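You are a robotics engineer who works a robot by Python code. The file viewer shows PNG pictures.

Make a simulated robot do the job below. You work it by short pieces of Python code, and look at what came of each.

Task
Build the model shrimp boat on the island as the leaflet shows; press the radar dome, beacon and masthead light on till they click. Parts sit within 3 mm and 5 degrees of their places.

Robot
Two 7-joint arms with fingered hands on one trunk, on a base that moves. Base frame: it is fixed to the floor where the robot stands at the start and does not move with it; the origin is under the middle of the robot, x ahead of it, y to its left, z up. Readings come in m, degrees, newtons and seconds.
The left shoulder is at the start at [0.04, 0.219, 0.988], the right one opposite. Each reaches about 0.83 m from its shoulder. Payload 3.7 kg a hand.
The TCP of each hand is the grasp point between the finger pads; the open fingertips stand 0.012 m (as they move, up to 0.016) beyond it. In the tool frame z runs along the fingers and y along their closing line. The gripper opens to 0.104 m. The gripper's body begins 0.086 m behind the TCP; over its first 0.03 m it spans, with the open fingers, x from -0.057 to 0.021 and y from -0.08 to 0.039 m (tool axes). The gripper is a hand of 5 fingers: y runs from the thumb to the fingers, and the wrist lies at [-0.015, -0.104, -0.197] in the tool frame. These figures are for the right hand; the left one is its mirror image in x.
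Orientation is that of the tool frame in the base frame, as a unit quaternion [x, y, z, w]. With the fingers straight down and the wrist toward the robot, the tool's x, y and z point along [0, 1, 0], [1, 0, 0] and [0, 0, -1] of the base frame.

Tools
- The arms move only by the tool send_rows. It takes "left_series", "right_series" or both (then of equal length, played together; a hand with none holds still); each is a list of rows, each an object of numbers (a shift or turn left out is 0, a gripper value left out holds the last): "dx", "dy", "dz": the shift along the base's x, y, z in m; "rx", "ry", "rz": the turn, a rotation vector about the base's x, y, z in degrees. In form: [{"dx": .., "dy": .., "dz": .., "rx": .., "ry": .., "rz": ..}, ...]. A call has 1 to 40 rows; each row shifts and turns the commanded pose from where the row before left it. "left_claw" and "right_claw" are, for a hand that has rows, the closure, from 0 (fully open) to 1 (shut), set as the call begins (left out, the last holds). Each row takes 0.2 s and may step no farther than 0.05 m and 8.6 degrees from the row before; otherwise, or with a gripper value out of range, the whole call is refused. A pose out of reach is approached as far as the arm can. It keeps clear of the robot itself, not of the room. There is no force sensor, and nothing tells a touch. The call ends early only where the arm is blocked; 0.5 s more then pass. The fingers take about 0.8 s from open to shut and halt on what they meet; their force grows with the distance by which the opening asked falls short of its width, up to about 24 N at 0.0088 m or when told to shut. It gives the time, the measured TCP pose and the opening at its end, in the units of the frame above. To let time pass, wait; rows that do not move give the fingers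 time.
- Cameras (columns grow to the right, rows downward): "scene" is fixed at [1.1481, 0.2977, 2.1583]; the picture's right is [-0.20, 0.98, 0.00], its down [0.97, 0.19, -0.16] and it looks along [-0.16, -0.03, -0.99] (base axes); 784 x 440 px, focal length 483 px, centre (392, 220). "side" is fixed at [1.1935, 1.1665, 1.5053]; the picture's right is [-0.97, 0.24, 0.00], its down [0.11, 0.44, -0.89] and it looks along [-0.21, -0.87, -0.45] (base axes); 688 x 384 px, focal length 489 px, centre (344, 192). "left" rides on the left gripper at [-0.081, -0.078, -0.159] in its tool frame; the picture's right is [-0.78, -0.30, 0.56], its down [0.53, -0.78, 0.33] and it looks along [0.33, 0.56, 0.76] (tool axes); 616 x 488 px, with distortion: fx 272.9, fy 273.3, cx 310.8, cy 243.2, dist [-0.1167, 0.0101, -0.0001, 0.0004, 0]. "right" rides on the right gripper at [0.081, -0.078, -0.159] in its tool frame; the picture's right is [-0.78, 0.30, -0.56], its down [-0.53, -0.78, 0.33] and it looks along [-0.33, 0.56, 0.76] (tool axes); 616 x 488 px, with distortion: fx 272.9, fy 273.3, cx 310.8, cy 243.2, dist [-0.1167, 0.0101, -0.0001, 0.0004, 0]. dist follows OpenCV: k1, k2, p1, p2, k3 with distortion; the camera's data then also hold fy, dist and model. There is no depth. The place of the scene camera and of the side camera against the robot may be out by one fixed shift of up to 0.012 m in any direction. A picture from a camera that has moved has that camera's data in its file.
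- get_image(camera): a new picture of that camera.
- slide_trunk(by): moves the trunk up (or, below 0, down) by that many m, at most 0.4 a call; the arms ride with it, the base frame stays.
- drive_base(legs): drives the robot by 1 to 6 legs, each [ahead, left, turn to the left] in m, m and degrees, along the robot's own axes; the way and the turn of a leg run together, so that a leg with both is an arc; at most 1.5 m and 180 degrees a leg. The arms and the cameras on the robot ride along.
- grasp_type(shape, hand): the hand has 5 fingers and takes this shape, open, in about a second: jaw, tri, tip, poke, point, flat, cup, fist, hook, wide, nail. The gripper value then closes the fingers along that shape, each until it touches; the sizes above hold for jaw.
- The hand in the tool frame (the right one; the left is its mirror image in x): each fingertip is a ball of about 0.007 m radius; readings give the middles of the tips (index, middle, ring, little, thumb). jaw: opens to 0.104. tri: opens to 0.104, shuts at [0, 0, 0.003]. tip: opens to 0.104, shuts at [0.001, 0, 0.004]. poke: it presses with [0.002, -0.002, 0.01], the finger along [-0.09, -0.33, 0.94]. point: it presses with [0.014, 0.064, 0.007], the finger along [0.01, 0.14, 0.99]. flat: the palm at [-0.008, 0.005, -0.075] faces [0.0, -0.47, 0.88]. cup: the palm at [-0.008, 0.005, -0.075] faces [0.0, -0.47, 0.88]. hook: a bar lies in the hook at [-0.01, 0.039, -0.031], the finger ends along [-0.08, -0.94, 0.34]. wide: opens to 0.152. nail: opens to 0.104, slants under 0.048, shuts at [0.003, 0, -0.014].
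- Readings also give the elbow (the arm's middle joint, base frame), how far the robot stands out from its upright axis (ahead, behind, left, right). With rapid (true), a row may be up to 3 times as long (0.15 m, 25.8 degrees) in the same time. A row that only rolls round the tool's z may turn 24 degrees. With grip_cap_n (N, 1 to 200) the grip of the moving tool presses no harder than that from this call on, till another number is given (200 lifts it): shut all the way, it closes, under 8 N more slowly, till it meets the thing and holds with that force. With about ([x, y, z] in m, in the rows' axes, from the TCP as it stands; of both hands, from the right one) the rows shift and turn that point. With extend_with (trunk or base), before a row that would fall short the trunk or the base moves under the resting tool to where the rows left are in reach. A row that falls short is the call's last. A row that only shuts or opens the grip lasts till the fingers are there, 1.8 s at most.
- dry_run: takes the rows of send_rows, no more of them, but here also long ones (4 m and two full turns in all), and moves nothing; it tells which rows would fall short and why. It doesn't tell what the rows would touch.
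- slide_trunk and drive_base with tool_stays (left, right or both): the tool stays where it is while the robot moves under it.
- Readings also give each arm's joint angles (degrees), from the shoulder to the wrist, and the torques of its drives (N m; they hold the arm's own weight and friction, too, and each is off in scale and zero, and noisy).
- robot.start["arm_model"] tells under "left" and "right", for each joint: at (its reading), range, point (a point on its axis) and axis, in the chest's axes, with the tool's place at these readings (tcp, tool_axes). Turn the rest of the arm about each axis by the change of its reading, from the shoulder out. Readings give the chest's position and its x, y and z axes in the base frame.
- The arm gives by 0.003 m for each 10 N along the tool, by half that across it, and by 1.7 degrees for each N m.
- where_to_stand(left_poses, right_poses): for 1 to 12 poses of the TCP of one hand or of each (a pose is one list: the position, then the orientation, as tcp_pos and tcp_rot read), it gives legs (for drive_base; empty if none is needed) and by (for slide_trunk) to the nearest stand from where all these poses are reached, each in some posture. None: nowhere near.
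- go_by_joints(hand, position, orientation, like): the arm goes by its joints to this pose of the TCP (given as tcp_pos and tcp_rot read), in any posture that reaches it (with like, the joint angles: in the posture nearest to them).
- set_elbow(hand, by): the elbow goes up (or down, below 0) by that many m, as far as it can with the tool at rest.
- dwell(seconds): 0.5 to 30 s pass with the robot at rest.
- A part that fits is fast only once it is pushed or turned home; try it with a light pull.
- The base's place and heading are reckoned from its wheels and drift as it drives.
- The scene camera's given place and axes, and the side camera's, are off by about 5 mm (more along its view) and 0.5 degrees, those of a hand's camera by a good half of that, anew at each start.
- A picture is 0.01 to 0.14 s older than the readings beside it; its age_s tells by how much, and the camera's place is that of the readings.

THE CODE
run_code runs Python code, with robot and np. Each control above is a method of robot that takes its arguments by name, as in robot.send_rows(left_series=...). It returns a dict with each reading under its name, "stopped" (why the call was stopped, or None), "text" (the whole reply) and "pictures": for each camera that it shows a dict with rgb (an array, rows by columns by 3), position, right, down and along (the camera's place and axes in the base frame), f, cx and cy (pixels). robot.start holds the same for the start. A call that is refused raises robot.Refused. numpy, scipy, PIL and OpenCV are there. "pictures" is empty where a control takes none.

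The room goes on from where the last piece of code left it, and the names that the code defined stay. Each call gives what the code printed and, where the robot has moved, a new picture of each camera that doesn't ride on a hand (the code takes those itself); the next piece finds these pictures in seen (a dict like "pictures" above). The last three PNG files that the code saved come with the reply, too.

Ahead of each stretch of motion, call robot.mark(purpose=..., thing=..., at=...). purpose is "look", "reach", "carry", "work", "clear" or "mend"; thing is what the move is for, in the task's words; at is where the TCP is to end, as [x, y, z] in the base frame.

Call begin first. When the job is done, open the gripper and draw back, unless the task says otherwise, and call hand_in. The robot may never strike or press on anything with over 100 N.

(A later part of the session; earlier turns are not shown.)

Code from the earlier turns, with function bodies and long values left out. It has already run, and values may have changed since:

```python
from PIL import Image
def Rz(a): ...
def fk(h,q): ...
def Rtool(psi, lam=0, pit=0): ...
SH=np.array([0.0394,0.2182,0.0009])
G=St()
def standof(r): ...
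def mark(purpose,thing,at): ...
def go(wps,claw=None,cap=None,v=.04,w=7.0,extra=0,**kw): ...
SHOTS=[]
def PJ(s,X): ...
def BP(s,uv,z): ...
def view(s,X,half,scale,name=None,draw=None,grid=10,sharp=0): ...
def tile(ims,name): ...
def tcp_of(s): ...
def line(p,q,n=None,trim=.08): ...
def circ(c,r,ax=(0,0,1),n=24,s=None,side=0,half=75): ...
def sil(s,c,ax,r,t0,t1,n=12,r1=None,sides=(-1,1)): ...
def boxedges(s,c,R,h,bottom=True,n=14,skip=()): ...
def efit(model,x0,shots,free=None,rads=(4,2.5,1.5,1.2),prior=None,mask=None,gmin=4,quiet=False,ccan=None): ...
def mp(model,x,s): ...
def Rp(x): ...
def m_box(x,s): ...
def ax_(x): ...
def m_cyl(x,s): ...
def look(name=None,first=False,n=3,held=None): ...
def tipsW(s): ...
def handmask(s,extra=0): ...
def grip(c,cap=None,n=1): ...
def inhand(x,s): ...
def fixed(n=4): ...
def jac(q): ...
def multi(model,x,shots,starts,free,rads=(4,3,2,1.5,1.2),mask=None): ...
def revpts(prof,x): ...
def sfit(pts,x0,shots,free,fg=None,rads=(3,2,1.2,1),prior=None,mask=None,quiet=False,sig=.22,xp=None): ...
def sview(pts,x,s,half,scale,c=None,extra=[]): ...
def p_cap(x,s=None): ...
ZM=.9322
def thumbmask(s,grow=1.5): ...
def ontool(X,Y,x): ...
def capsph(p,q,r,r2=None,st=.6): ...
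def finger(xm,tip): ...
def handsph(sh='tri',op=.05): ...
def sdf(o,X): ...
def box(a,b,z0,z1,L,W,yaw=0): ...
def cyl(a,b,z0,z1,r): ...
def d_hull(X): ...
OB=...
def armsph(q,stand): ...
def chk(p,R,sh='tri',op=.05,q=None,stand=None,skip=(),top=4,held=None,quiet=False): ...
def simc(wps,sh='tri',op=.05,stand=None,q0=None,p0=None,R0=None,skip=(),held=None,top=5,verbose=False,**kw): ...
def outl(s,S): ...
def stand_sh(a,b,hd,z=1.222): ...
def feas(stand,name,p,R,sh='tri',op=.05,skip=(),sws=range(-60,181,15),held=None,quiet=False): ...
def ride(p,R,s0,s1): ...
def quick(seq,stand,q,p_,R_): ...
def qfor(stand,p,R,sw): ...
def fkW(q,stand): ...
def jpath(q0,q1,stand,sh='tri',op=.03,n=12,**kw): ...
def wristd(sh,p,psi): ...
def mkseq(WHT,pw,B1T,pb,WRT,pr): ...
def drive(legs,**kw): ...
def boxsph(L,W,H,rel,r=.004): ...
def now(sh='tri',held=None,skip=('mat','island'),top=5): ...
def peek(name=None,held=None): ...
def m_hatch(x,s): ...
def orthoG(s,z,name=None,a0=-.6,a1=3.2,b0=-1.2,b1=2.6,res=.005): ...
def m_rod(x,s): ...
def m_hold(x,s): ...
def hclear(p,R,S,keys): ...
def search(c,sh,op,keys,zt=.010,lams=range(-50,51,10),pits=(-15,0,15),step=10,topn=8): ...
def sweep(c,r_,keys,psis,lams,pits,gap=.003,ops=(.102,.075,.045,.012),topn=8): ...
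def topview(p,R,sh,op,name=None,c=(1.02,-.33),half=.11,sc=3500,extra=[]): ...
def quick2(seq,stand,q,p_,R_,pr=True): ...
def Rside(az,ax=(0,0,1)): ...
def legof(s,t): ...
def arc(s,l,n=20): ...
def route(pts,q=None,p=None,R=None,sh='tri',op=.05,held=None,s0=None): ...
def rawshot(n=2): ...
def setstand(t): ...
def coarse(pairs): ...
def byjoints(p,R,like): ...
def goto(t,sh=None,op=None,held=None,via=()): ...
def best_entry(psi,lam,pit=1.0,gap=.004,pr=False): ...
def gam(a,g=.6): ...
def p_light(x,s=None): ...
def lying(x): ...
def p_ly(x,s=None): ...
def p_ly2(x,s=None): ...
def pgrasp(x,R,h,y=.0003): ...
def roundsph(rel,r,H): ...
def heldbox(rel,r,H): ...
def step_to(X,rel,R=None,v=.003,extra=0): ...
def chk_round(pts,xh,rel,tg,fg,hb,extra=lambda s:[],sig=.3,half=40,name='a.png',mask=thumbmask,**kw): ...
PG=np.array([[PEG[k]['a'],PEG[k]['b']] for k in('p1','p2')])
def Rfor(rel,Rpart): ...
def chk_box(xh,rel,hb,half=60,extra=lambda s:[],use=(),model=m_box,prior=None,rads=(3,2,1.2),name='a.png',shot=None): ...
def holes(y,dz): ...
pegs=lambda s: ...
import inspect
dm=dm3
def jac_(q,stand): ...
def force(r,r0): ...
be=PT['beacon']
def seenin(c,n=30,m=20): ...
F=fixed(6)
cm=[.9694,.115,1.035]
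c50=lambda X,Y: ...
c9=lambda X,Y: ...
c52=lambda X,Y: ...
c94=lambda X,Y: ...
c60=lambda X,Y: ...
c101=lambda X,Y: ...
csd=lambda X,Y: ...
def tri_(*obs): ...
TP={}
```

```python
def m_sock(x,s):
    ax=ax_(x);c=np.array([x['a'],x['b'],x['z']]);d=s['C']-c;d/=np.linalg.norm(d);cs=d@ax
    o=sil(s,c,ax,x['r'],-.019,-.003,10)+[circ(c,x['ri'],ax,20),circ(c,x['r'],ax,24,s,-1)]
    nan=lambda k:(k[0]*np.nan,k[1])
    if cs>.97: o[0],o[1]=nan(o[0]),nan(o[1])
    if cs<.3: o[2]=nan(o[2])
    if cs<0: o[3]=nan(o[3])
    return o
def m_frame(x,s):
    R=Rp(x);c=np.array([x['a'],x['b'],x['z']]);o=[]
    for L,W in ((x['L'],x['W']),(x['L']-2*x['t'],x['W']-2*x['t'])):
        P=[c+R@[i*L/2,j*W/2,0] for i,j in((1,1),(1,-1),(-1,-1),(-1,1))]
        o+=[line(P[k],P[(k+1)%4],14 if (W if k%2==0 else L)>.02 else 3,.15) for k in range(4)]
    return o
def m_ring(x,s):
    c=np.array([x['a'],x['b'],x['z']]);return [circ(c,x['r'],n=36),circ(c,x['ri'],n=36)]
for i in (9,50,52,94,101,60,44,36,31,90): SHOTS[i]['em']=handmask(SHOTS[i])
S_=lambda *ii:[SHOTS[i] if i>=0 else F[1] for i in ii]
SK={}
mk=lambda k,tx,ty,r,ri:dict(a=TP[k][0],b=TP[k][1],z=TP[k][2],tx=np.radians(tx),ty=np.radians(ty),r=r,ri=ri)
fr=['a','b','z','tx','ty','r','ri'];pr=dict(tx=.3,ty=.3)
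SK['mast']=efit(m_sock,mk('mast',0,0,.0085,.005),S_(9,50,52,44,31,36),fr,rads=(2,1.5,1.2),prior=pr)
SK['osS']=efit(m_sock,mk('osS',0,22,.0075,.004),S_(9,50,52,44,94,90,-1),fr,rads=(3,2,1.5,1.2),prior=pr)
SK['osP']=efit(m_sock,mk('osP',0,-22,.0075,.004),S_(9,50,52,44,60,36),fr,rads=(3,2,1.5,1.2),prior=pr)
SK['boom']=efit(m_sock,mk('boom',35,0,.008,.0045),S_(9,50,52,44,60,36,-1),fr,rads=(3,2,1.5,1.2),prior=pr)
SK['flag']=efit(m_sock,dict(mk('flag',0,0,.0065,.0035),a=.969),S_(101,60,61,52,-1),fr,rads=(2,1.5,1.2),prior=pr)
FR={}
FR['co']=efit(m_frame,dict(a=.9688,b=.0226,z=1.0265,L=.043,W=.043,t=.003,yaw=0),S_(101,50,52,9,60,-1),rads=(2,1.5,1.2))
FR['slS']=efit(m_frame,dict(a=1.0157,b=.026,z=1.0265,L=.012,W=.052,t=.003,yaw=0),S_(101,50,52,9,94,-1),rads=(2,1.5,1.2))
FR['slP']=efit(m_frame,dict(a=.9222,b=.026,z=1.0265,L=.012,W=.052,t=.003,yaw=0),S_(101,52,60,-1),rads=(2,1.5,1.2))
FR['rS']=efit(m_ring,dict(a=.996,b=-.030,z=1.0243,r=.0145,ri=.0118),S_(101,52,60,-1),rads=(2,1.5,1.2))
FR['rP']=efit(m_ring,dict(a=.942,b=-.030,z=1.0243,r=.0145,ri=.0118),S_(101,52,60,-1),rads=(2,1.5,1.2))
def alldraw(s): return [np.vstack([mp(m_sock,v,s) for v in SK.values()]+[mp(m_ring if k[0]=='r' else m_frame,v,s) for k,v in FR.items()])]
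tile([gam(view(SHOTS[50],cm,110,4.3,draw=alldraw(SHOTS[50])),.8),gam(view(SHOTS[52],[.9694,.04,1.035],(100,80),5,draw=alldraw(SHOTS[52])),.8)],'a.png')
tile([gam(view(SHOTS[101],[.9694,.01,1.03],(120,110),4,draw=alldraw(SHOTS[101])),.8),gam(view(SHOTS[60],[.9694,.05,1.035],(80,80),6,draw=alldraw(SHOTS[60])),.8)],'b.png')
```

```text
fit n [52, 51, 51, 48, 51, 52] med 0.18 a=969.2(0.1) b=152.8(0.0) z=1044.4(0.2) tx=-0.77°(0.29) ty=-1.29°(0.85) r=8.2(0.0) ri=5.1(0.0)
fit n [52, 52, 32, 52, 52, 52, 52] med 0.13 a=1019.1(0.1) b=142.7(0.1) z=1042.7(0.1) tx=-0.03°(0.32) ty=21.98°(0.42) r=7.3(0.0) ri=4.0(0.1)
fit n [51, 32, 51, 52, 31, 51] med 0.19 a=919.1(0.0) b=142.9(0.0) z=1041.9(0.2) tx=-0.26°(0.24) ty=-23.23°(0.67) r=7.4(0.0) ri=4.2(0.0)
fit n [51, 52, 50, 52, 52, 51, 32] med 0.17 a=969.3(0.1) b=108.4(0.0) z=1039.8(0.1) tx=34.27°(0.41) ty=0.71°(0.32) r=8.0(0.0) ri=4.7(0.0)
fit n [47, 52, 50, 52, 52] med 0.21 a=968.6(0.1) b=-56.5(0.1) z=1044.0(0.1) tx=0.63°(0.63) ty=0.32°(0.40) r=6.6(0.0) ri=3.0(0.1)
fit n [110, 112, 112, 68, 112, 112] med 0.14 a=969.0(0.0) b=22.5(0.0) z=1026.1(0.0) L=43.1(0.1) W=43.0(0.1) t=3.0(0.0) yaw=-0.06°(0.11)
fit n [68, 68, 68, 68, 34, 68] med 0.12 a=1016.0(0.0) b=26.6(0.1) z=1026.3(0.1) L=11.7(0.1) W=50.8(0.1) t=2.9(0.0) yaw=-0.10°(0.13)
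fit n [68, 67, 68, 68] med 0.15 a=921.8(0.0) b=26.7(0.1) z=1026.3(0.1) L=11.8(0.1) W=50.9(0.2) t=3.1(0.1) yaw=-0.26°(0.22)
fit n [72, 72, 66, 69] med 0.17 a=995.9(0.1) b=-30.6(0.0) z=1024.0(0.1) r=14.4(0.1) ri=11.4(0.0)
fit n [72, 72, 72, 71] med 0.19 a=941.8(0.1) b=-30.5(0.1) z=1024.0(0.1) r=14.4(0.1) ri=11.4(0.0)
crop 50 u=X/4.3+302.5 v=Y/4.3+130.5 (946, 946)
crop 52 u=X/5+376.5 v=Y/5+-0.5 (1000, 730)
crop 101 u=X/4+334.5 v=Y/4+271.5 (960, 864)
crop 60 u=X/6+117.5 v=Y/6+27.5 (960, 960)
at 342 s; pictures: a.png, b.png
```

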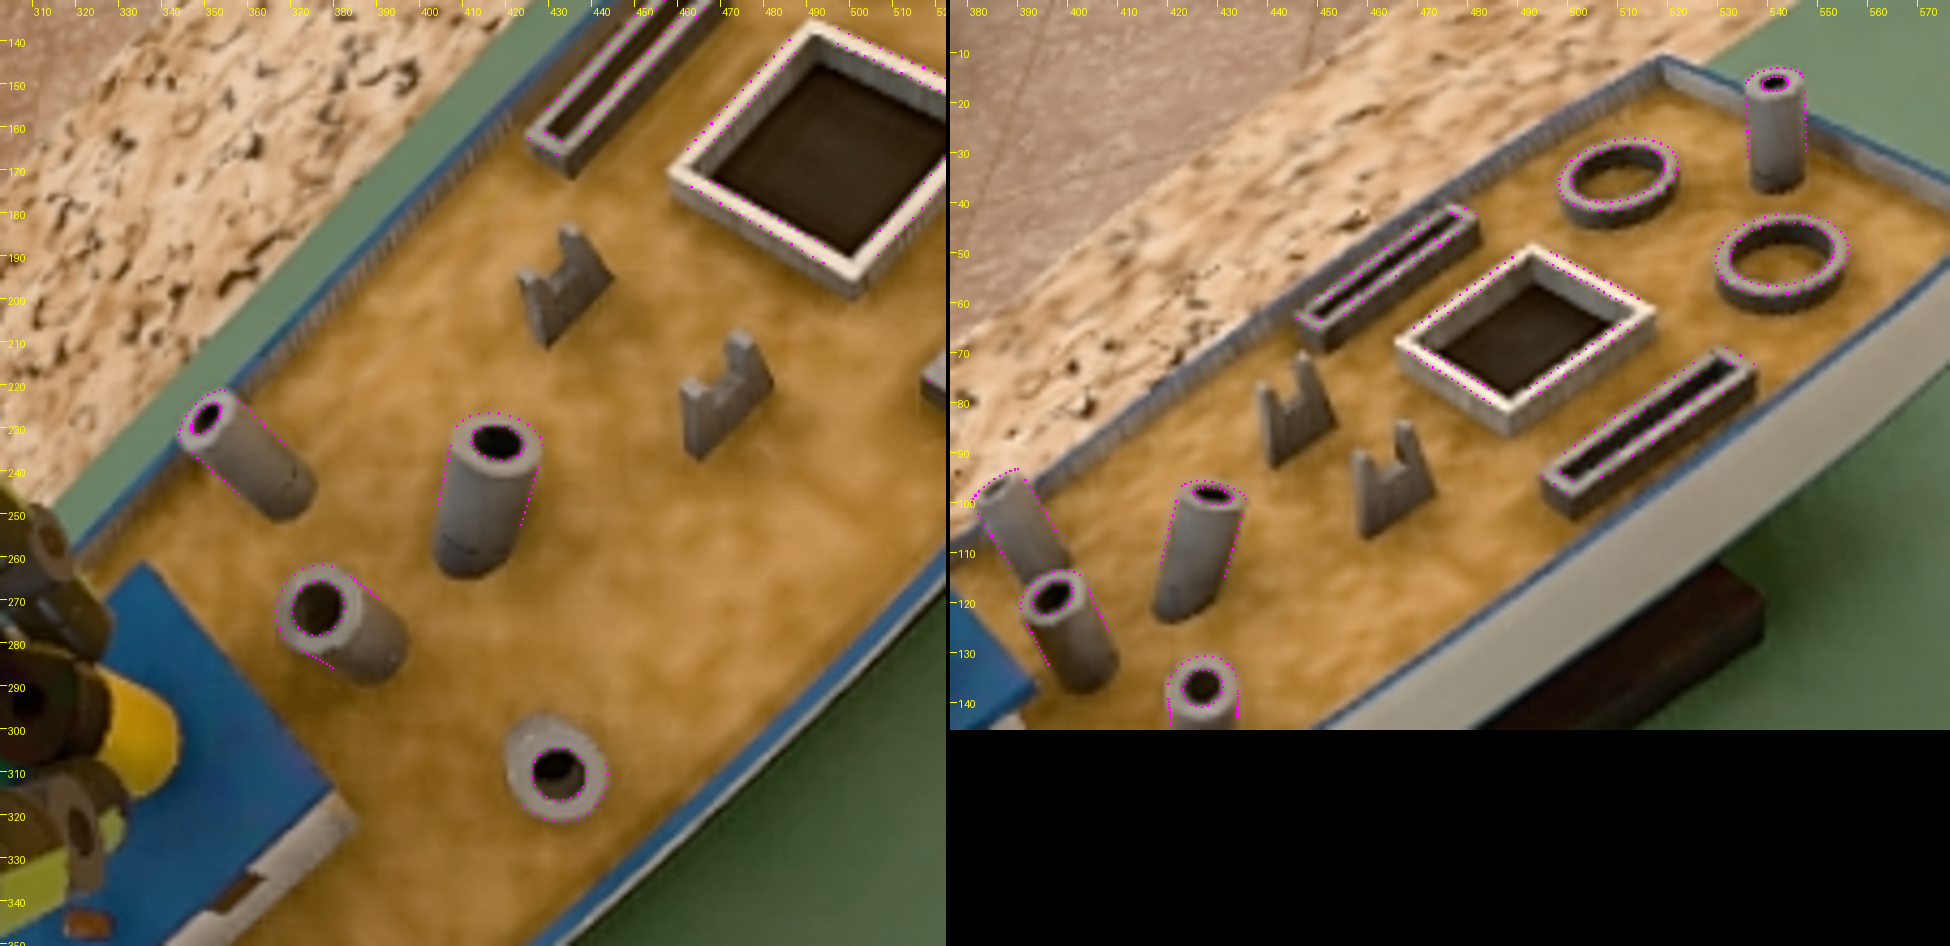

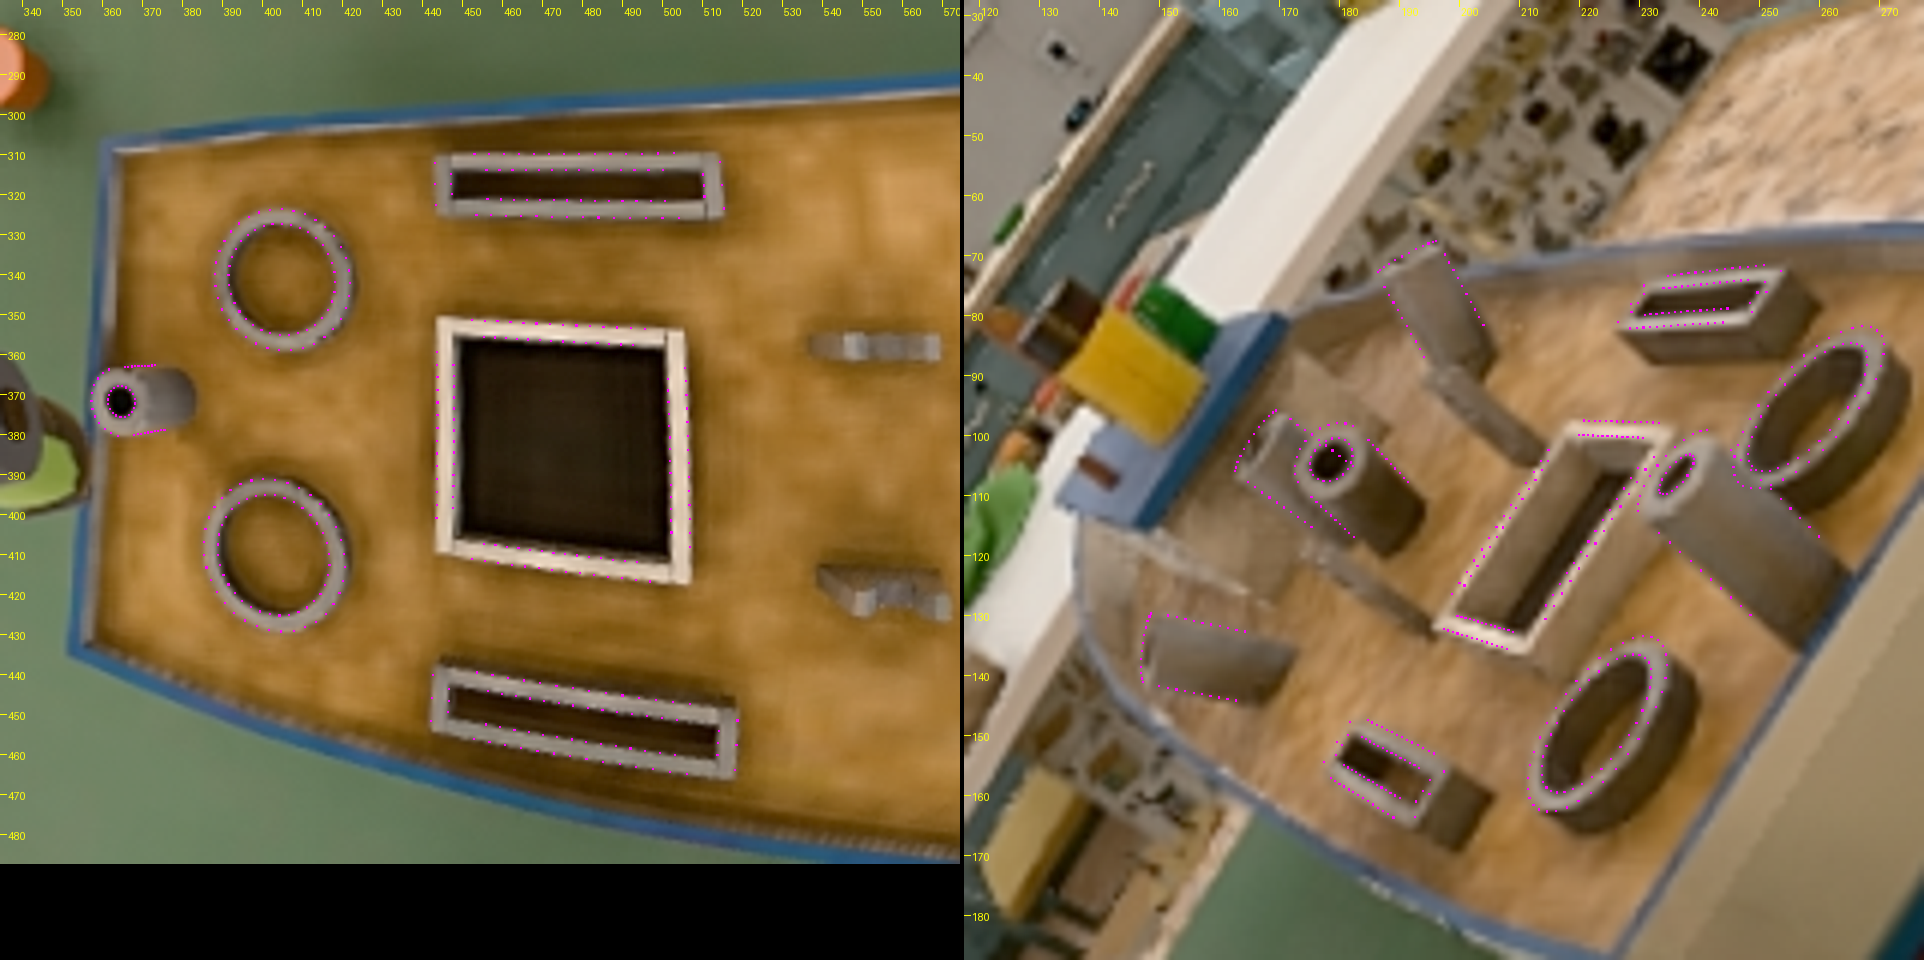

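```python
for k,tx,ty in (('mast',0,0),('osS',0,22),('osP',0,-22),('boom',35,0),('flag',0,0)): SK[k].update(tx=np.radians(tx),ty=np.radians(ty))
SK['osS']['z']=SK['osP']['z']=1.0424;SK['boom']['a']=.9692;SK['flag']['a']=.9688
def tube(top,ax,r,L):
    top=np.array(top,float);ax=np.array(ax,float)
    def f(X):
        t=(X-top)@ax;rad=np.linalg.norm(X-top-np.outer(t,ax),axis=1)-r;v=np.abs(t+L/2)-L/2
        return np.hypot(np.maximum(rad,0),np.maximum(v,0))+np.minimum(np.maximum(rad,v),0)
    return ('fn',f)
P3=lambda x:np.array([x['a'],x['b'],x['z']])
for k,n in (('mast','ms'),('boom','bs'),('osS','os1'),('osP','os2'),('flag','fs')): OB[n]=tube(P3(SK[k]),ax_(SK[k]),SK[k]['r'],.03)
OB.pop('cr');OB['crS']=box(.9885,.075,1.0175,1.0418,.004,.017);OB['crP']=box(.9496,.075,1.0175,1.0418,.004,.017)
OB['co']=box(.969,.0225,1.0175,1.0261,.043,.043);OB['slS']=box(1.016,.0266,1.0175,1.0263,.012,.051);OB['slP']=box(.9218,.0266,1.0175,1.0263,.012,.051)
OB['rS']=cyl(.9959,-.0306,1.0175,1.024,.0144);OB['rP']=cyl(.9418,-.0305,1.0175,1.024,.0144)
sw_=range(-120,181,15)
for Cst in ((1.475,.515,130,1.222),(1.51,.52,135,1.222),(1.50,.53,150,1.222)):
    print('==',Cst,np.round(np.array(Cst[:2])+(Rz(Cst[2]).as_matrix()@SH)[:2],3))
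    for lam in (0,-10):
        R=Rtool(187,lam,1.3);feas(Cst,'pick %d'%lam,pgrasp(dict(be,z=ZM),R,.0115),R,'tri',.03,skip=('beacon','mat','island'),sws=sw_)
        for psi in (160,185,205):
            R=Rtool(psi,lam,1.3);feas(Cst,' put %d'%psi,pgrasp(dict(a=PG[0][0],b=PG[0][1],z=1.0865),R,.0115),R,'tri',.024,skip=('p1','mat','island','whroof','wh'),sws=sw_)
    for lam,pit in ((0,15),(-12,15)):
        R=Rtool(270,lam,pit);feas(Cst,'winch',np.array([.795,.01,.952]),R,'tri',.035,skip=('winch','mat','island'),sws=sw_)
        R=Rtool(270,lam,-20);feas(Cst,' put',np.array([.969,.075,1.036])-R[:,2]*.004,R,'tri',.028,skip=('mat','island'),sws=sw_)
```

```text
== (1.475, 0.515, 130, 1.222) [1.283 0.405]
pick 0 d 0.479 sw [-120] [75] best -75 40 whroof 97 [ 92.  19. 107.  85. -58. -50. -64.] | hand door1/little 83 whroof/wrist 101 wh/wrist 108
 put 160 d 0.289 sw [-75] [135] best -60 13 dome 165 [ 126.   20.   77.  131.  -84.  -90. -127.] | hand dome/thumb 11 p2/thumb 19 cabin/thumb 37
 put 185 d 0.253 sw [-90] [135] best -90 5 dome 169 [  98.   18.   72.  139.  -68. -102.  -98.] | hand dome/middle 8 p2/middle 17 cabin/thumb 37
 put 205 d 0.239 sw [] [] best -120 2 hull 101 [  71.   18.   66.  142.  -61. -112.  -65.] | hand dome/middle 1 p2/middle 10 cabin/thumb 37
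pick -10 d 0.481 sw [-120] [75] best -90 44 hull 73 [ 82.  21. 100.  84. -45. -67. -56.] | hand door1/little 73 whroof/wrist 88 hull/wrist 94
 put 160 d 0.317 sw [-60] [150] best -45 19 dome 160 [ 140.   24.   78.  125.  -93.  -84. -121.] | hand dome/thumb 11 p2/thumb 19 cabin/middle 36
 put 185 d 0.268 sw [-75] [135] best -75 8 dome 166 [ 111.   22.   75.  136.  -74.  -99. -101.] | hand dome/middle 8 p2/middle 17 cabin/middle 36
 put 205 d 0.240 sw [] [] best -105 2 hull 134 [  83.   21.   71.  142.  -61. -111.  -71.] | hand dome/middle 1 p2/middle 10 cabin/middle 36
winch d 0.542 sw [-90] [90] best 15 39 dome 68 [-15. 108. -58.  63.  92. -55. 120.] | hand cross/thumb 39 hull/little 52 slP/little 65
 put d 0.425 sw [-120] [105] best -75 45 dome 124 [ 111.   46.   81.   99. -101.  -65.   -6.] | hand co/index 1 bs/thumb 4 hull/index 4
winch d 0.514 sw [-90] [75] best 15 30 funnel 52 [ -5. 111. -69.  73.  79. -48. 142.] | hand hull/palm 32 cross/thumb 40 slP/palm 45
 put d 0.394 sw [-120] [-30] best -75 36 dome 122 [111.  47.  80. 108. -85. -67. -18.] | hand co/middle -1 hull/middle 3 bs/thumb 4
== (1.51, 0.52, 135, 1.222) [1.328 0.394]
pick 0 d 0.522 sw [-120] [75] best -75 40 whroof 90 [ 91.  18. 107.  70. -66. -46. -52.] | hand door1/little 83 whroof/wrist 101 wh/wrist 108
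 put 160 d 0.318 sw [-75] [135] best -60 19 dome 165 [ 123.   14.   85.  125.  -80.  -86. -118.] | hand dome/thumb 11 p2/thumb 19 cabin/thumb 37
 put 185 d 0.285 sw [-105] [135] best -90 12 dome 171 [ 97.   8.  76. 132. -66. -95. -88.] | hand dome/middle 8 p2/middle 17 cabin/thumb 37
 put 205 d 0.276 sw [-120] [105] best -120 10 hull 108 [  72.    9.   64.  134.  -60. -105.  -55.] | hand dome/middle 1 p2/middle 10 cabin/thumb 37
pick -10 d 0.523 sw [-120] [75] best -75 39 whroof 69 [ 90.  22. 108.  70. -58. -54. -54.] | hand door1/little 73 whroof/wrist 88 hull/wrist 94
 put 160 d 0.344 sw [-75] [150] best -45 25 dome 160 [ 137.   19.   88.  119.  -90.  -80. -114.] | hand dome/thumb 11 p2/thumb 19 cabin/middle 36
 put 185 d 0.298 sw [-90] [135] best -75 15 dome 166 [110.  13.  81. 129. -70. -93. -92.] | hand dome/middle 8 p2/middle 17 cabin/middle 36
 put 205 d 0.273 sw [-105] [120] best -105 9 hull 142 [  84.   11.   71.  135.  -59. -103.  -61.] | hand dome/middle 1 p2/middle 10 cabin/middle 36
winch d 0.577 sw [-75] [75] best 45 19 funnel 38 [-47.  97.   1.  46.  72. -70. 109.] | hand cross/thumb 39 hull/little 52 slP/little 65
 put d 0.451 sw [-120] [105] best -75 50 dome 124 [ 108.   40.   86.   93. -105.  -65.    3.] | hand co/index 1 bs/thumb 4 hull/index 4
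winch d 0.549 sw [-75] [75] best 15 30 funnel 43 [-36. 110. -37.  60.  88. -50. 132.] | hand hull/palm 32 cross/thumb 40 slP/palm 45
 put d 0.416 sw [-120] [120] best -75 42 dome 125 [108.  40.  85. 102. -88. -65.  -9.] | hand co/middle -1 hull/middle 3 bs/thumb 4
== (1.5, 0.53, 150, 1.222) [1.357 0.361]
pick 0 d 0.548 sw [-120] [90] best -60 27 whroof 84 [ 96.   7. 120.  60. -85. -35. -42.] | hand door1/little 83 whroof/wrist 101 wh/wrist 108
 put 160 d 0.327 sw [-90] [135] best -45 21 dome 165 [ 135.   -2.  106.  123.  -84.  -68. -114.] | hand dome/thumb 11 p2/thumb 19 cabin/thumb 37
 put 185 d 0.300 sw [-105] [120] best -30 15 dome 171 [149.  -4. 120. 129. -80. -36. -98.] | hand dome/middle 8 p2/middle 17 cabin/thumb 37
 put 205 d 0.296 sw [-120] [105] best -30 14 dome 175 [150.  -9. 126. 130. -81. -19. -76.] | hand dome/middle 1 p2/middle 10 cabin/thumb 37
pick -10 d 0.547 sw [-120] [75] best -75 31 whroof 60 [ 89.   8. 108.  61. -63. -49. -44.] | hand door1/little 73 whroof/wrist 88 hull/wrist 94
 put 160 d 0.351 sw [-75] [150] best -45 26 dome 160 [ 133.    4.  104.  118.  -87.  -77. -108.] | hand dome/thumb 11 p2/thumb 19 cabin/middle 36
 put 185 d 0.307 sw [-90] [135] best -45 17 dome 166 [135.  -4. 107. 127. -78. -61. -92.] | hand dome/middle 8 p2/middle 17 cabin/middle 36
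 put 205 d 0.287 sw [-120] [120] best -30 12 dome 171 [149.  -5. 121. 132. -73. -31. -82.] | hand dome/middle 1 p2/middle 10 cabin/middle 36
winch d 0.592 sw [45] [75] best 60 28 funnel 24 [  87.   65. -119.   37.   61.  -76.  104.] | hand cross/thumb 39 hull/little 52 slP/little 65
 put d 0.454 sw [-120] [105] best -60 45 funnel 142 [ 116.   22.   99.   92. -119.  -55.   15.] | hand co/index 1 bs/thumb 4 hull/index 4
winch d 0.562 sw [-30] [75] best 60 19 funnel 21 [  96.   73. -128.   54.   55.  -73.  123.] | hand hull/palm 32 cross/thumb 40 slP/palm 45
 put d 0.416 sw [-120] [120] best -75 42 dome 129 [105.  20.  92. 102. -89. -64.  -2.] | hand co/middle -1 hull/middle 3 bs/thumb 4
at 342 s; pictures: none, as the robot has not moved
```

```python
def simj(q0,q1,stand,sh='tri',op=.04,held=None,skip=('mat','island'),n=15):
    best={};M=Rz(stand[2]).as_matrix();o=np.array([stand[0],stand[1],stand[3]]);P=[]
    for t in np.linspace(0,1,n):
        q=np.array(q0)*(1-t)+np.array(q1)*t;p,R=fk('left',q)[:2];p,R=M@p+o,M@R;P.append(p)
        for d,k,nm in chk(p,R,sh,op,q,stand,skip,held=held,quiet=True):
            if d<best.get(k,(9,))[0]: best[k]=(d,k,nm,t)
    print('path',np.round(np.array(P)[::max(1,n//5)],2).tolist(),'zmin %.3f'%min(p[2] for p in P),'|',' '.join('%s/%s@%.1f %.0f'%(k,nm,t,d*1e3) for d,k,nm,t in sorted(best.values())[:4]))
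Cst=(1.49,.515,132,1.222)
pu=G.p+[0,0,.06];q,_,_=simc([(pu,G.R)],'tri',.035,skip=('mat','island','dome'))
L=route([(1.73,.27,112),Cst[:3]],q=q,p=pu,R=G.R,op=.035)
Rb=Rtool(180,0,1.3);pb=pgrasp(dict(be,z=ZM),Rb,.0115)
for sw in (-90,-75,-60):
    qh=qfor(Cst,pb+[0,0,.06],Rb,sw);print(sw,np.round(qh));simj(q,qh,Cst)
    q2,_,_=simc([(pb,Rb)],'tri',.03,stand=Cst,q0=qh,p0=pb+[0,0,.06],R0=Rb,skip=('mat','island','beacon'))
    Rb2=Rtool(160,0,1.3);pb2=pgrasp(dict(a=PG[0][0],b=PG[0][1],z=1.0865),Rb2,.0115)
    q3,_,_=simc([(pb+[0,0,.05],Rb),(np.array([.82,.32,1.12]),Rtool(172,0,1.3)),(pb2+[-.02,0,.035],Rb2),(pb2+[0,0,.02],Rb2),(pb2,Rb2)],'tri',.014,stand=Cst,q0=q2,p0=pb,R0=Rb,skip=('mat','island','beacon','p1'))
```

```text
rows 2 margin [ 57.  33.  42.  45.  24.  55. 153.] dmax 0.575 end q [ 113.   11.  103.   47. -140.  -60.   19.] sw -65 | p2/thumb@0 22.4 whroof/index@0 22.7 p1/index@0 28.8 wh/index@0 29.4 green/thumb@0 41.6
[ 0.362 -0.142  9.916] base centre to st1 0.270 | arm ('dome', 'index') 50 hand ends [0.95 0.51 1.17]
[ 0.337  0.074 20.   ] base centre to isl 0.235 | arm ('hull', 'middle') 140 hand ends [0.67 0.47 1.17]
-90 [ 88.  18.  92.  80. -57. -65. -58.]
path [[0.67, 0.47, 1.17], [0.69, 0.45, 1.1], [0.71, 0.43, 1.05], [0.71, 0.41, 1.02], [0.71, 0.37, 1.01]] zmin 1.007 | beacon/middle@0.9 42 door1/little@1.0 116 hull/fore@1.0 117 whroof/fore@1.0 118
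rows 2 margin [ 85.  41.  49.  65. 110.  52. 112.] dmax 0.499 end q [ 82.  18.  98.  78. -51. -60. -60.] sw -90 | hull/fore@1 72.9 whroof/fore@1 83.6 door1/little@1 84.6 wh/fore@1 92.1 cabin/fore@1 98.3
rows 12 margin [63. 36. 51. 15. 88.  6. 53.] dmax 0.496 end q [ 105.   21.   76.  129.  -73. -108. -119.] sw -82 | whroof/thumb@11 4.5 dome/thumb@11 9.7 wh/thumb@11 11.0 p2/thumb@11 18.2 cabin/thumb@11 36.8
-75 [ 98.  19. 101.  80. -65. -56. -63.]
path [[0.67, 0.47, 1.17], [0.69, 0.45, 1.11], [0.7, 0.43, 1.07], [0.7, 0.41, 1.03], [0.7, 0.37, 1.01]] zmin 1.008 | beacon/thumb@1.0 46 door1/little@1.0 116 whroof/fore@1.0 125 wh/fore@1.0 133
rows 2 margin [ 75.  43.  40.  65. 102.  61. 105.] dmax 0.499 end q [ 91.  20. 107.  78. -59. -52. -67.] sw -75 | door1/little@1 84.6 whroof/fore@1 88.9 wh/fore@1 97.5 hull/fore@1 98.1 cabin/fore@1 104.3
rows 12 margin [47. 34. 42. 15. 81. 23. 49.] dmax 0.496 end q [ 122.   18.   80.  129.  -81.  -91. -123.] sw -63 | whroof/thumb@11 4.5 dome/thumb@11 9.7 wh/thumb@11 11.0 p2/thumb@11 18.2 cabin/thumb@11 36.8
-60 [107.  21. 109.  80. -74. -47. -68.]
path [[0.67, 0.47, 1.17], [0.68, 0.45, 1.12], [0.69, 0.43, 1.08], [0.69, 0.41, 1.05], [0.7, 0.37, 1.02]] zmin 1.008 | beacon/thumb@1.0 46 door1/little@1.0 116 whroof/fore@1.0 128 wh/fore@1.0 136
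rows 2 margin [66. 46. 31. 65. 94. 70. 99.] dmax 0.499 end q [101.  24. 116.  78. -66. -43. -73.] sw -60 | door1/little@1 84.6 whroof/fore@1 91.8 wh/fore@1 99.9 hull/fore@1 105.1 cabin/fore@1 107.1
rows 12 margin [32. 34. 33. 15. 74. 39. 48.] dmax 0.496 end q [ 138.   15.   84.  129.  -87.  -75. -124.] sw -45 | whroof/thumb@11 4.5 dome/thumb@11 9.7 wh/thumb@11 11.0 p2/thumb@11 18.2 cabin/thumb@11 36.8
at 342 s; pictures: none, as the robot has not moved
```

```python
mark('clear','radar dome',G.p+[0,0,.06])
go([(G.p+[0,0,.004],G.R),(G.p+[0,0,.06],G.R)],claw=.72,cap=200,v=.02)
s=look();s['em']=handmask(s);F=fixed(4)
xs=sfit(p_cap,dict(dm,a=PG[1][0],b=PG[1][1],z=1.0866),[s,F[1]],['a','b','z'])
tile([gam(sview(p_cap,xs,s,40,10),.8),gam(sview(p_cap,xs,F[1],20,20),.8)],'b.png')
mark('reach','beacon',pb)
r=goto(Cst[:3],via=[(1.74,.27,112)])
s=look(first=True);print(standof(G.last));Image.fromarray(s['rgb']).save('a.png')
```

```text
t 343.7 stop None tcp [0.9689 0.2489 1.167 ] [175.02  11.14   1.14] err [ 1.1 -0.5  0.7] w 0.0296 J [114.0, 8.9, 103.9, 51.6, -140.6, -57.7, 17.5] sw -64 d 0.567 leaf 0.498 stand [  1.7    -0.118 102.084   1.222]
shot 124 {'g': 401, 'd': 82} med 0.07 sd [0.06 0.13 0.06] TCP [0.9687 0.2491 1.167 ] [175.03  11.04   1.02] vs cmd [ 0.79 -0.3   0.68] [-0.01 -0.07  0.03]
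sfit n [102, 54] med 0.14 a=969.3(0.2) b=248.8(0.2) z=1086.4(0.4)
crop 124 u=X/10+327.5 v=Y/10+265.5 (800, 800)
crop side* u=X/20+436.5 v=Y/20+198.5 (800, 800)
[ 0.359 -0.152  9.915] base centre to st1 0.270 | arm ('dome', 'index') 50 hand ends [0.96 0.51 1.17]
[ 0.342  0.083 20.   ] base centre to isl 0.235 | arm ('hull', 'middle') 141 hand ends [0.67 0.47 1.17]
drive t 349.3 None 
t 349.3 stop None tcp [0.6834 0.4525 1.166 ] [-155.11   11.05    1.07] err [0. 0. 0.] w 0.0296 J [114.0, 8.9, 103.9, 51.7, -140.5, -57.7, 17.4] sw -64 d 0.566 leaf 0.389 stand [  1.497   0.5   131.785   1.223]
shot 125 {'g': 262, 'd': 0} med 0.07 sd [0.27 0.14 0.16] TCP [0.6747 0.4674 1.1656] [-155.04   11.08    0.93] vs cmd [-2.08  1.67 -0.36] [ 0.03 -0.13  0.07]
(np.float64(1.488213789579168), np.float64(0.5163078937775881), 131.83591202318536, np.float64(1.2232))
at 349 s; pictures: scene, side, b.png, a.png
```

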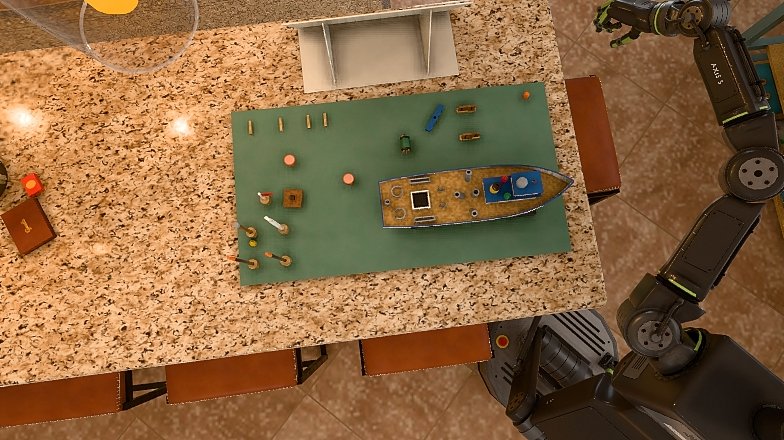

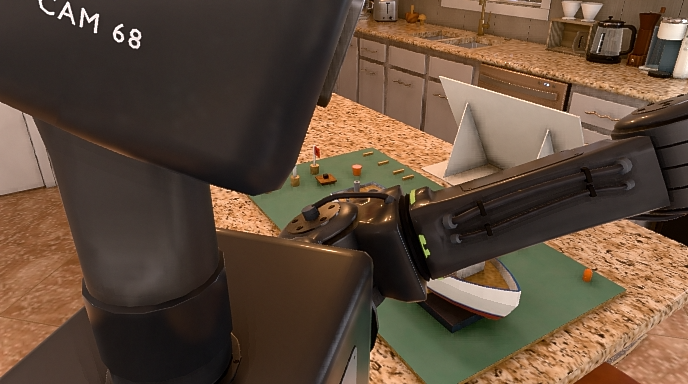

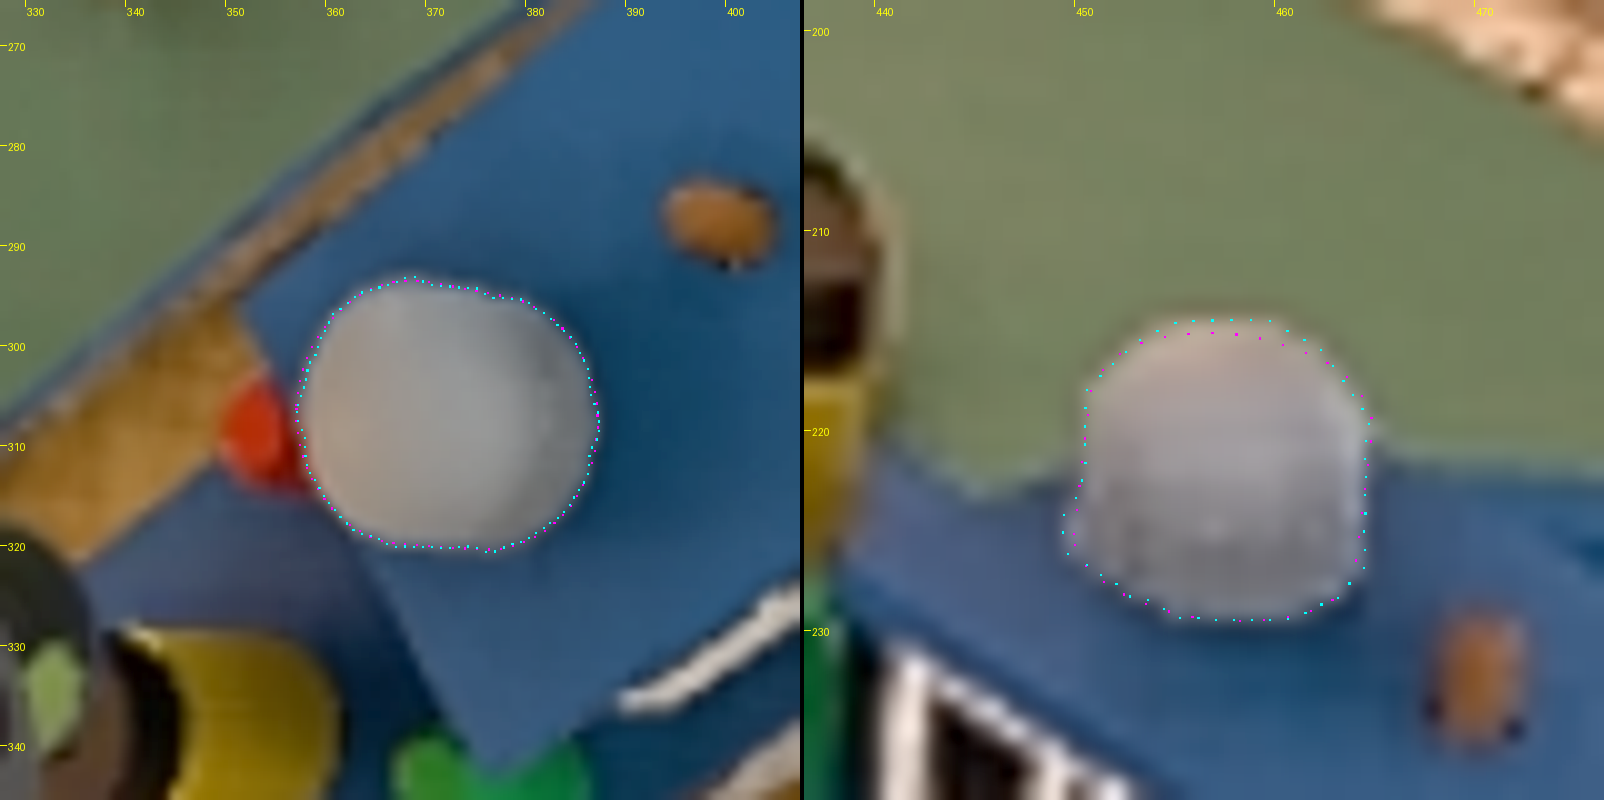

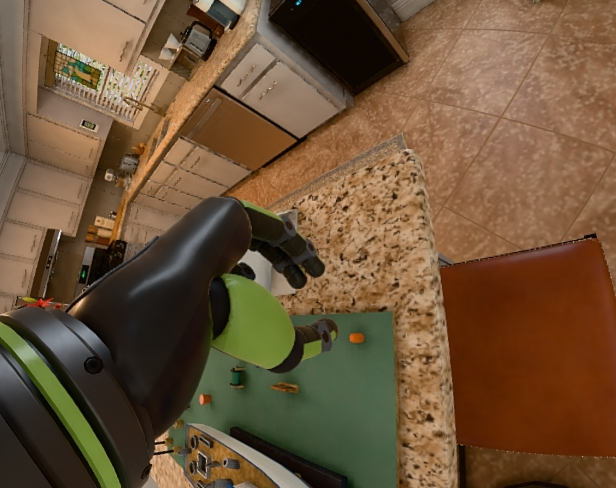

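```python
Cst=standof(G.last)
qh=qfor(Cst,pb+[0,0,.045],Rb,-80);simj(G.last['left_joint angles'],qh,Cst,op=.03)
byjoints(pb+[0,0,.045],Rb,qh)
s=look();s['em']=handmask(s)
be0=dict(be,z=ZM,H=.022,c=.003,rt=.0045,tx=0,ty=0,d=.005)
be2=sfit(p_light,be0,[s,SHOTS[125]],['a','b','r','H'],fg=(230,110,20))
tile([gam(sview(p_light,be2,s,30,13),.8),gam(sview(p_light,be2,SHOTS[125],20,20),.8)],'a.png')
```

```text
path [[0.68, 0.47, 1.17], [0.69, 0.45, 1.1], [0.7, 0.44, 1.06], [0.71, 0.41, 1.02], [0.71, 0.38, 1.0]] zmin 0.993 | beacon/thumb@1.0 30 door1/little@1.0 106 whroof/fore@1.0 114 wh/fore@1.0 123
t 351.8 stop None tcp [0.7045 0.3423 0.9912] [-179.73   -0.14    0.96] err [-0.7 -0.9 -1.3] w 0.0296 J [93.4, 18.6, 99.8, 81.1, -60.6, -58.6, -63.5] sw -79 d 0.490 leaf 0.239 stand [  1.488   0.516 131.836   1.225]
time_s: 351.8
left_tcp_pos: [0.5502, 0.511, 0.9912]
left_tcp_rot: [0.803, -0.596, -0.006, 0.006]
left_gripper_width: 0.0296
left_shape: tri
left_fingertips: [[-0.0079, 0.0207, 0.0041], [0.0096, 0.0213, 0.0026], [0.0252, -0.0069, -0.0551], [0.0358, -0.0077, -0.0617], [0.0004, -0.0234, 0.0036]]
left_j
shot 126 {'g': 127, 'd': 0} med 0.06 sd [0.29 0.44 0.25] TCP [0.7051 0.3429 0.9917] [-179.94   -0.2     1.03] vs cmd [-0.12 -0.3  -0.81] [ 0.2  -0.27  0.06]
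sfit n [79, 46] med 0.10 a=704.3(0.1) b=342.9(0.1) r=6.9(0.1) H=22.4(0.4)
crop 126 u=X/13+313.5 v=Y/13+277.5 (780, 780)
crop 125 u=X/20+333.5 v=Y/20+316.5 (800, 800)
at 352 s; pictures: scene, side, a.png
```

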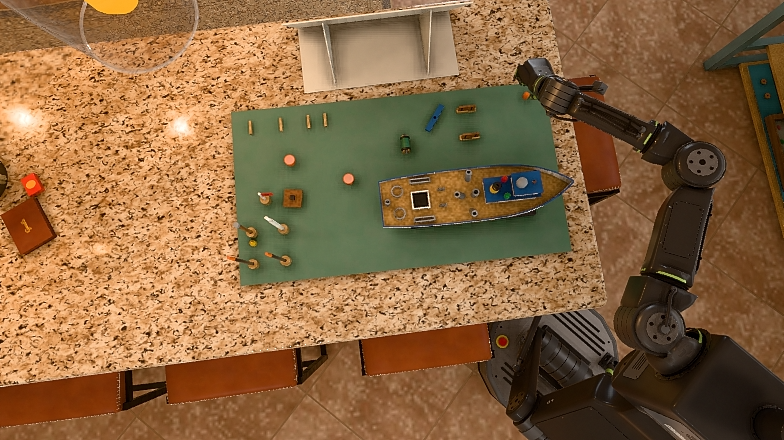

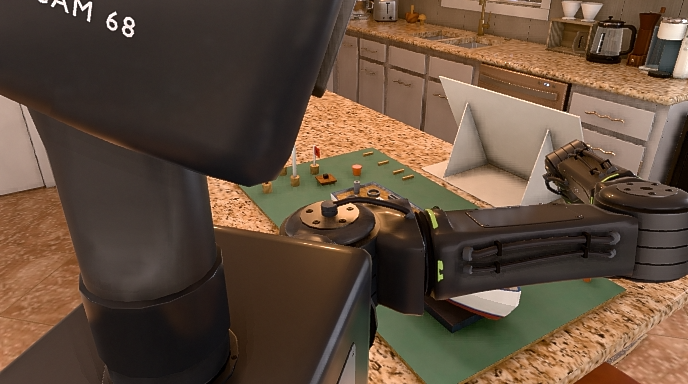

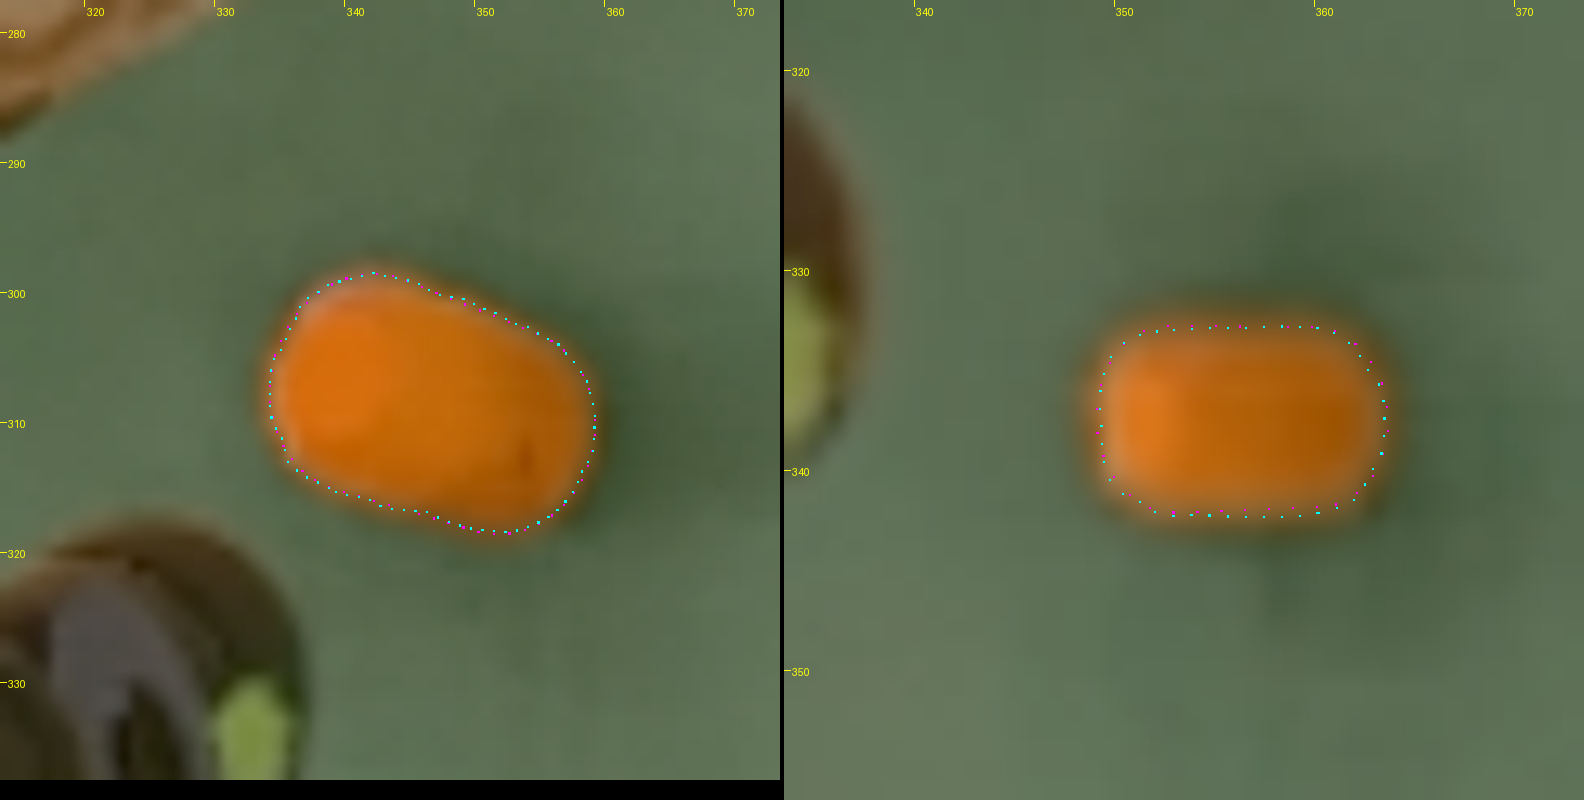

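```python
pb=pgrasp(be2,Rb,.012)
go([(pb,Rb)],v=.016)
s=look();s['em']=handmask(s);be3=sfit(p_light,be2,[s],['a','b'],fg=(230,110,20))
p,R=tcp_of(s);print('part in tool',np.round(R.T@(P3(be3)+[0,0,.012]-p)*1e3,2));print(np.round((tipsW(s)-P3(be3))*1e3,1)[[0,1,4]])
gam(sview(p_light,be3,s,50,8),.8).save('a.png')
```

```text
t 353.1 stop None tcp [0.7056 0.3425 0.9491] [-179.75    0.11    1.49] err [ 0.9 -0.4  1.1] w 0.0296 J [88.2, 18.9, 103.7, 79.9, -54.9, -55.6, -65.8] sw -81 d 0.493 leaf 0.245 stand [  1.489   0.516 131.816   1.225]
shot 127 {'g': 199, 'd': 0} med 0.05 sd [0.09 0.17 0.09] TCP [0.7046 0.3433 0.9485] [-179.9     0.17    1.53] vs cmd [-0.07  0.35  0.5 ] [-0.17  0.23  0.1 ]
sfit n [96] med 0.18 a=704.3(0.1) b=342.9(0.1)
part in tool [0.36 0.16 4.3 ]
[[-20.5   8.2  12.7]
 [-21.1  -9.3  14.3]
 [ 23.6  -0.   12.1]]
crop 127 u=X/8+265.5 v=Y/8+248.5 (800, 800)
at 353 s; pictures: scene, side, a.png
```

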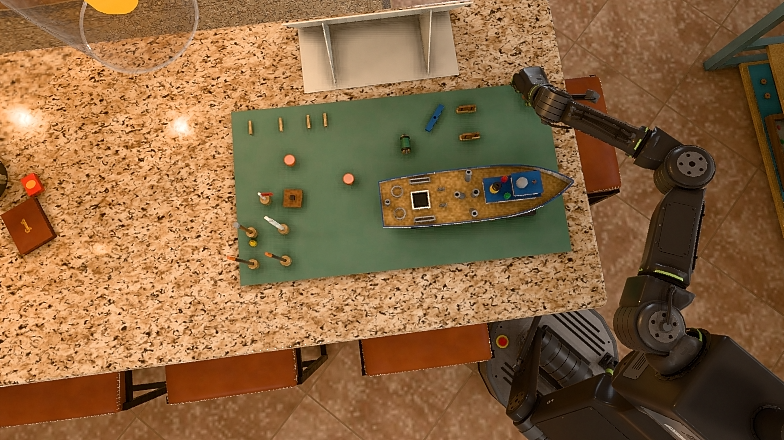

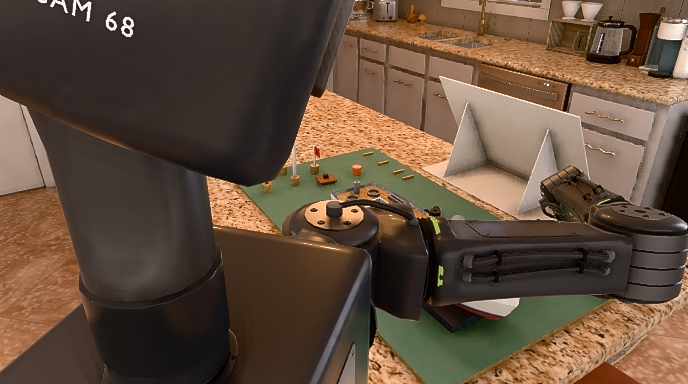

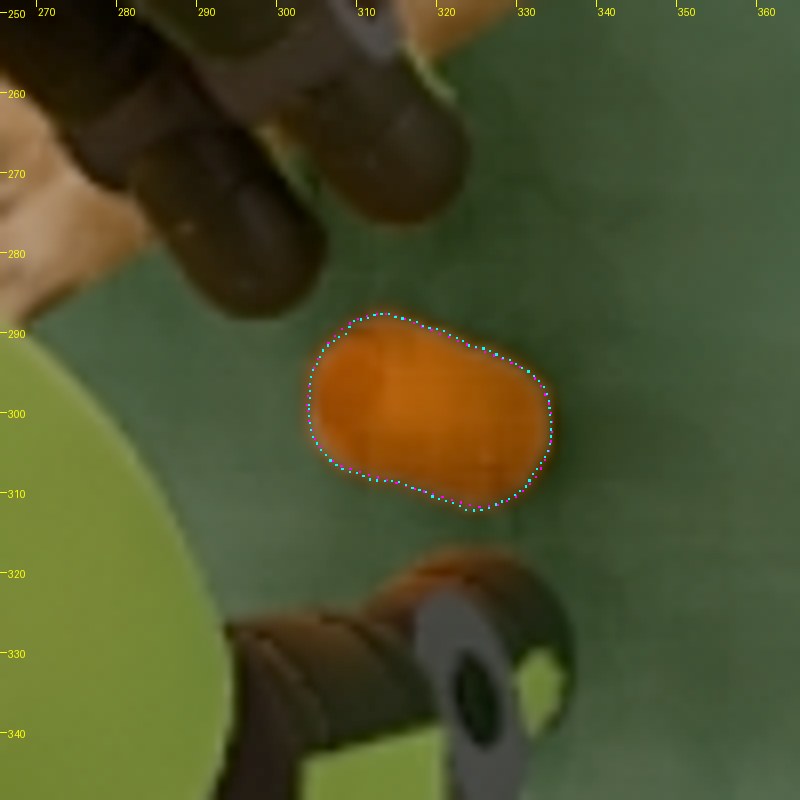

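```python
grip(1,4,n=5)
s=look();s['em']=thumbmask(s);xb=sfit(p_light,be3,[s],['a','b','tx','ty'],fg=(230,110,20),prior=dict(tx=.06,ty=.06))
relB=inhand(dict(xb,yaw=0),s);print(relB)
gam(sview(p_light,xb,s,40,10),.7).save('a.png')
```

```text
t 355.0 stop None tcp [0.7053 0.3428 0.9493] [-179.77    0.11    1.49] err [ 0.7 -0.5  0.8] w 0.0066 J [88.3, 18.9, 103.7, 79.9, -55.0, -55.6, -65.8] sw -81 d 0.493 leaf 0.245 stand [  1.489   0.516 131.794   1.225]
tips [[-0.0087, 0.0104, 0.0038], [0.0093, 0.0101, 0.0042], [0.0257, -0.0061, -0.0611], [0.0368, -0.0066, -0.0665], [-0.0009, -0.0116, 0.0023]]
shot 128 {'g': 353, 'd': 0} med 0.04 sd [0.06 0.13 0.05] TCP [0.7045 0.3433 0.9487] [-179.91    0.19    1.52] vs cmd [-0.04  0.04  0.19] [-0.02 -0.01 -0.01]
sfit n [52] med 0.09 a=703.4(0.2) b=343.4(0.1) tx=2.02°(0.81) ty=0.61°(0.92)
(array([-0.0001,  0.0007,  0.0165]), array([[ 0.0014, -0.9993,  0.0387],
       [-0.9999, -0.0008,  0.016 ],
       [-0.0159, -0.0387, -0.9991]]))
crop 128 u=X/10+275.5 v=Y/10+257.5 (800, 800)
at 355 s; pictures: scene, side, a.png
```

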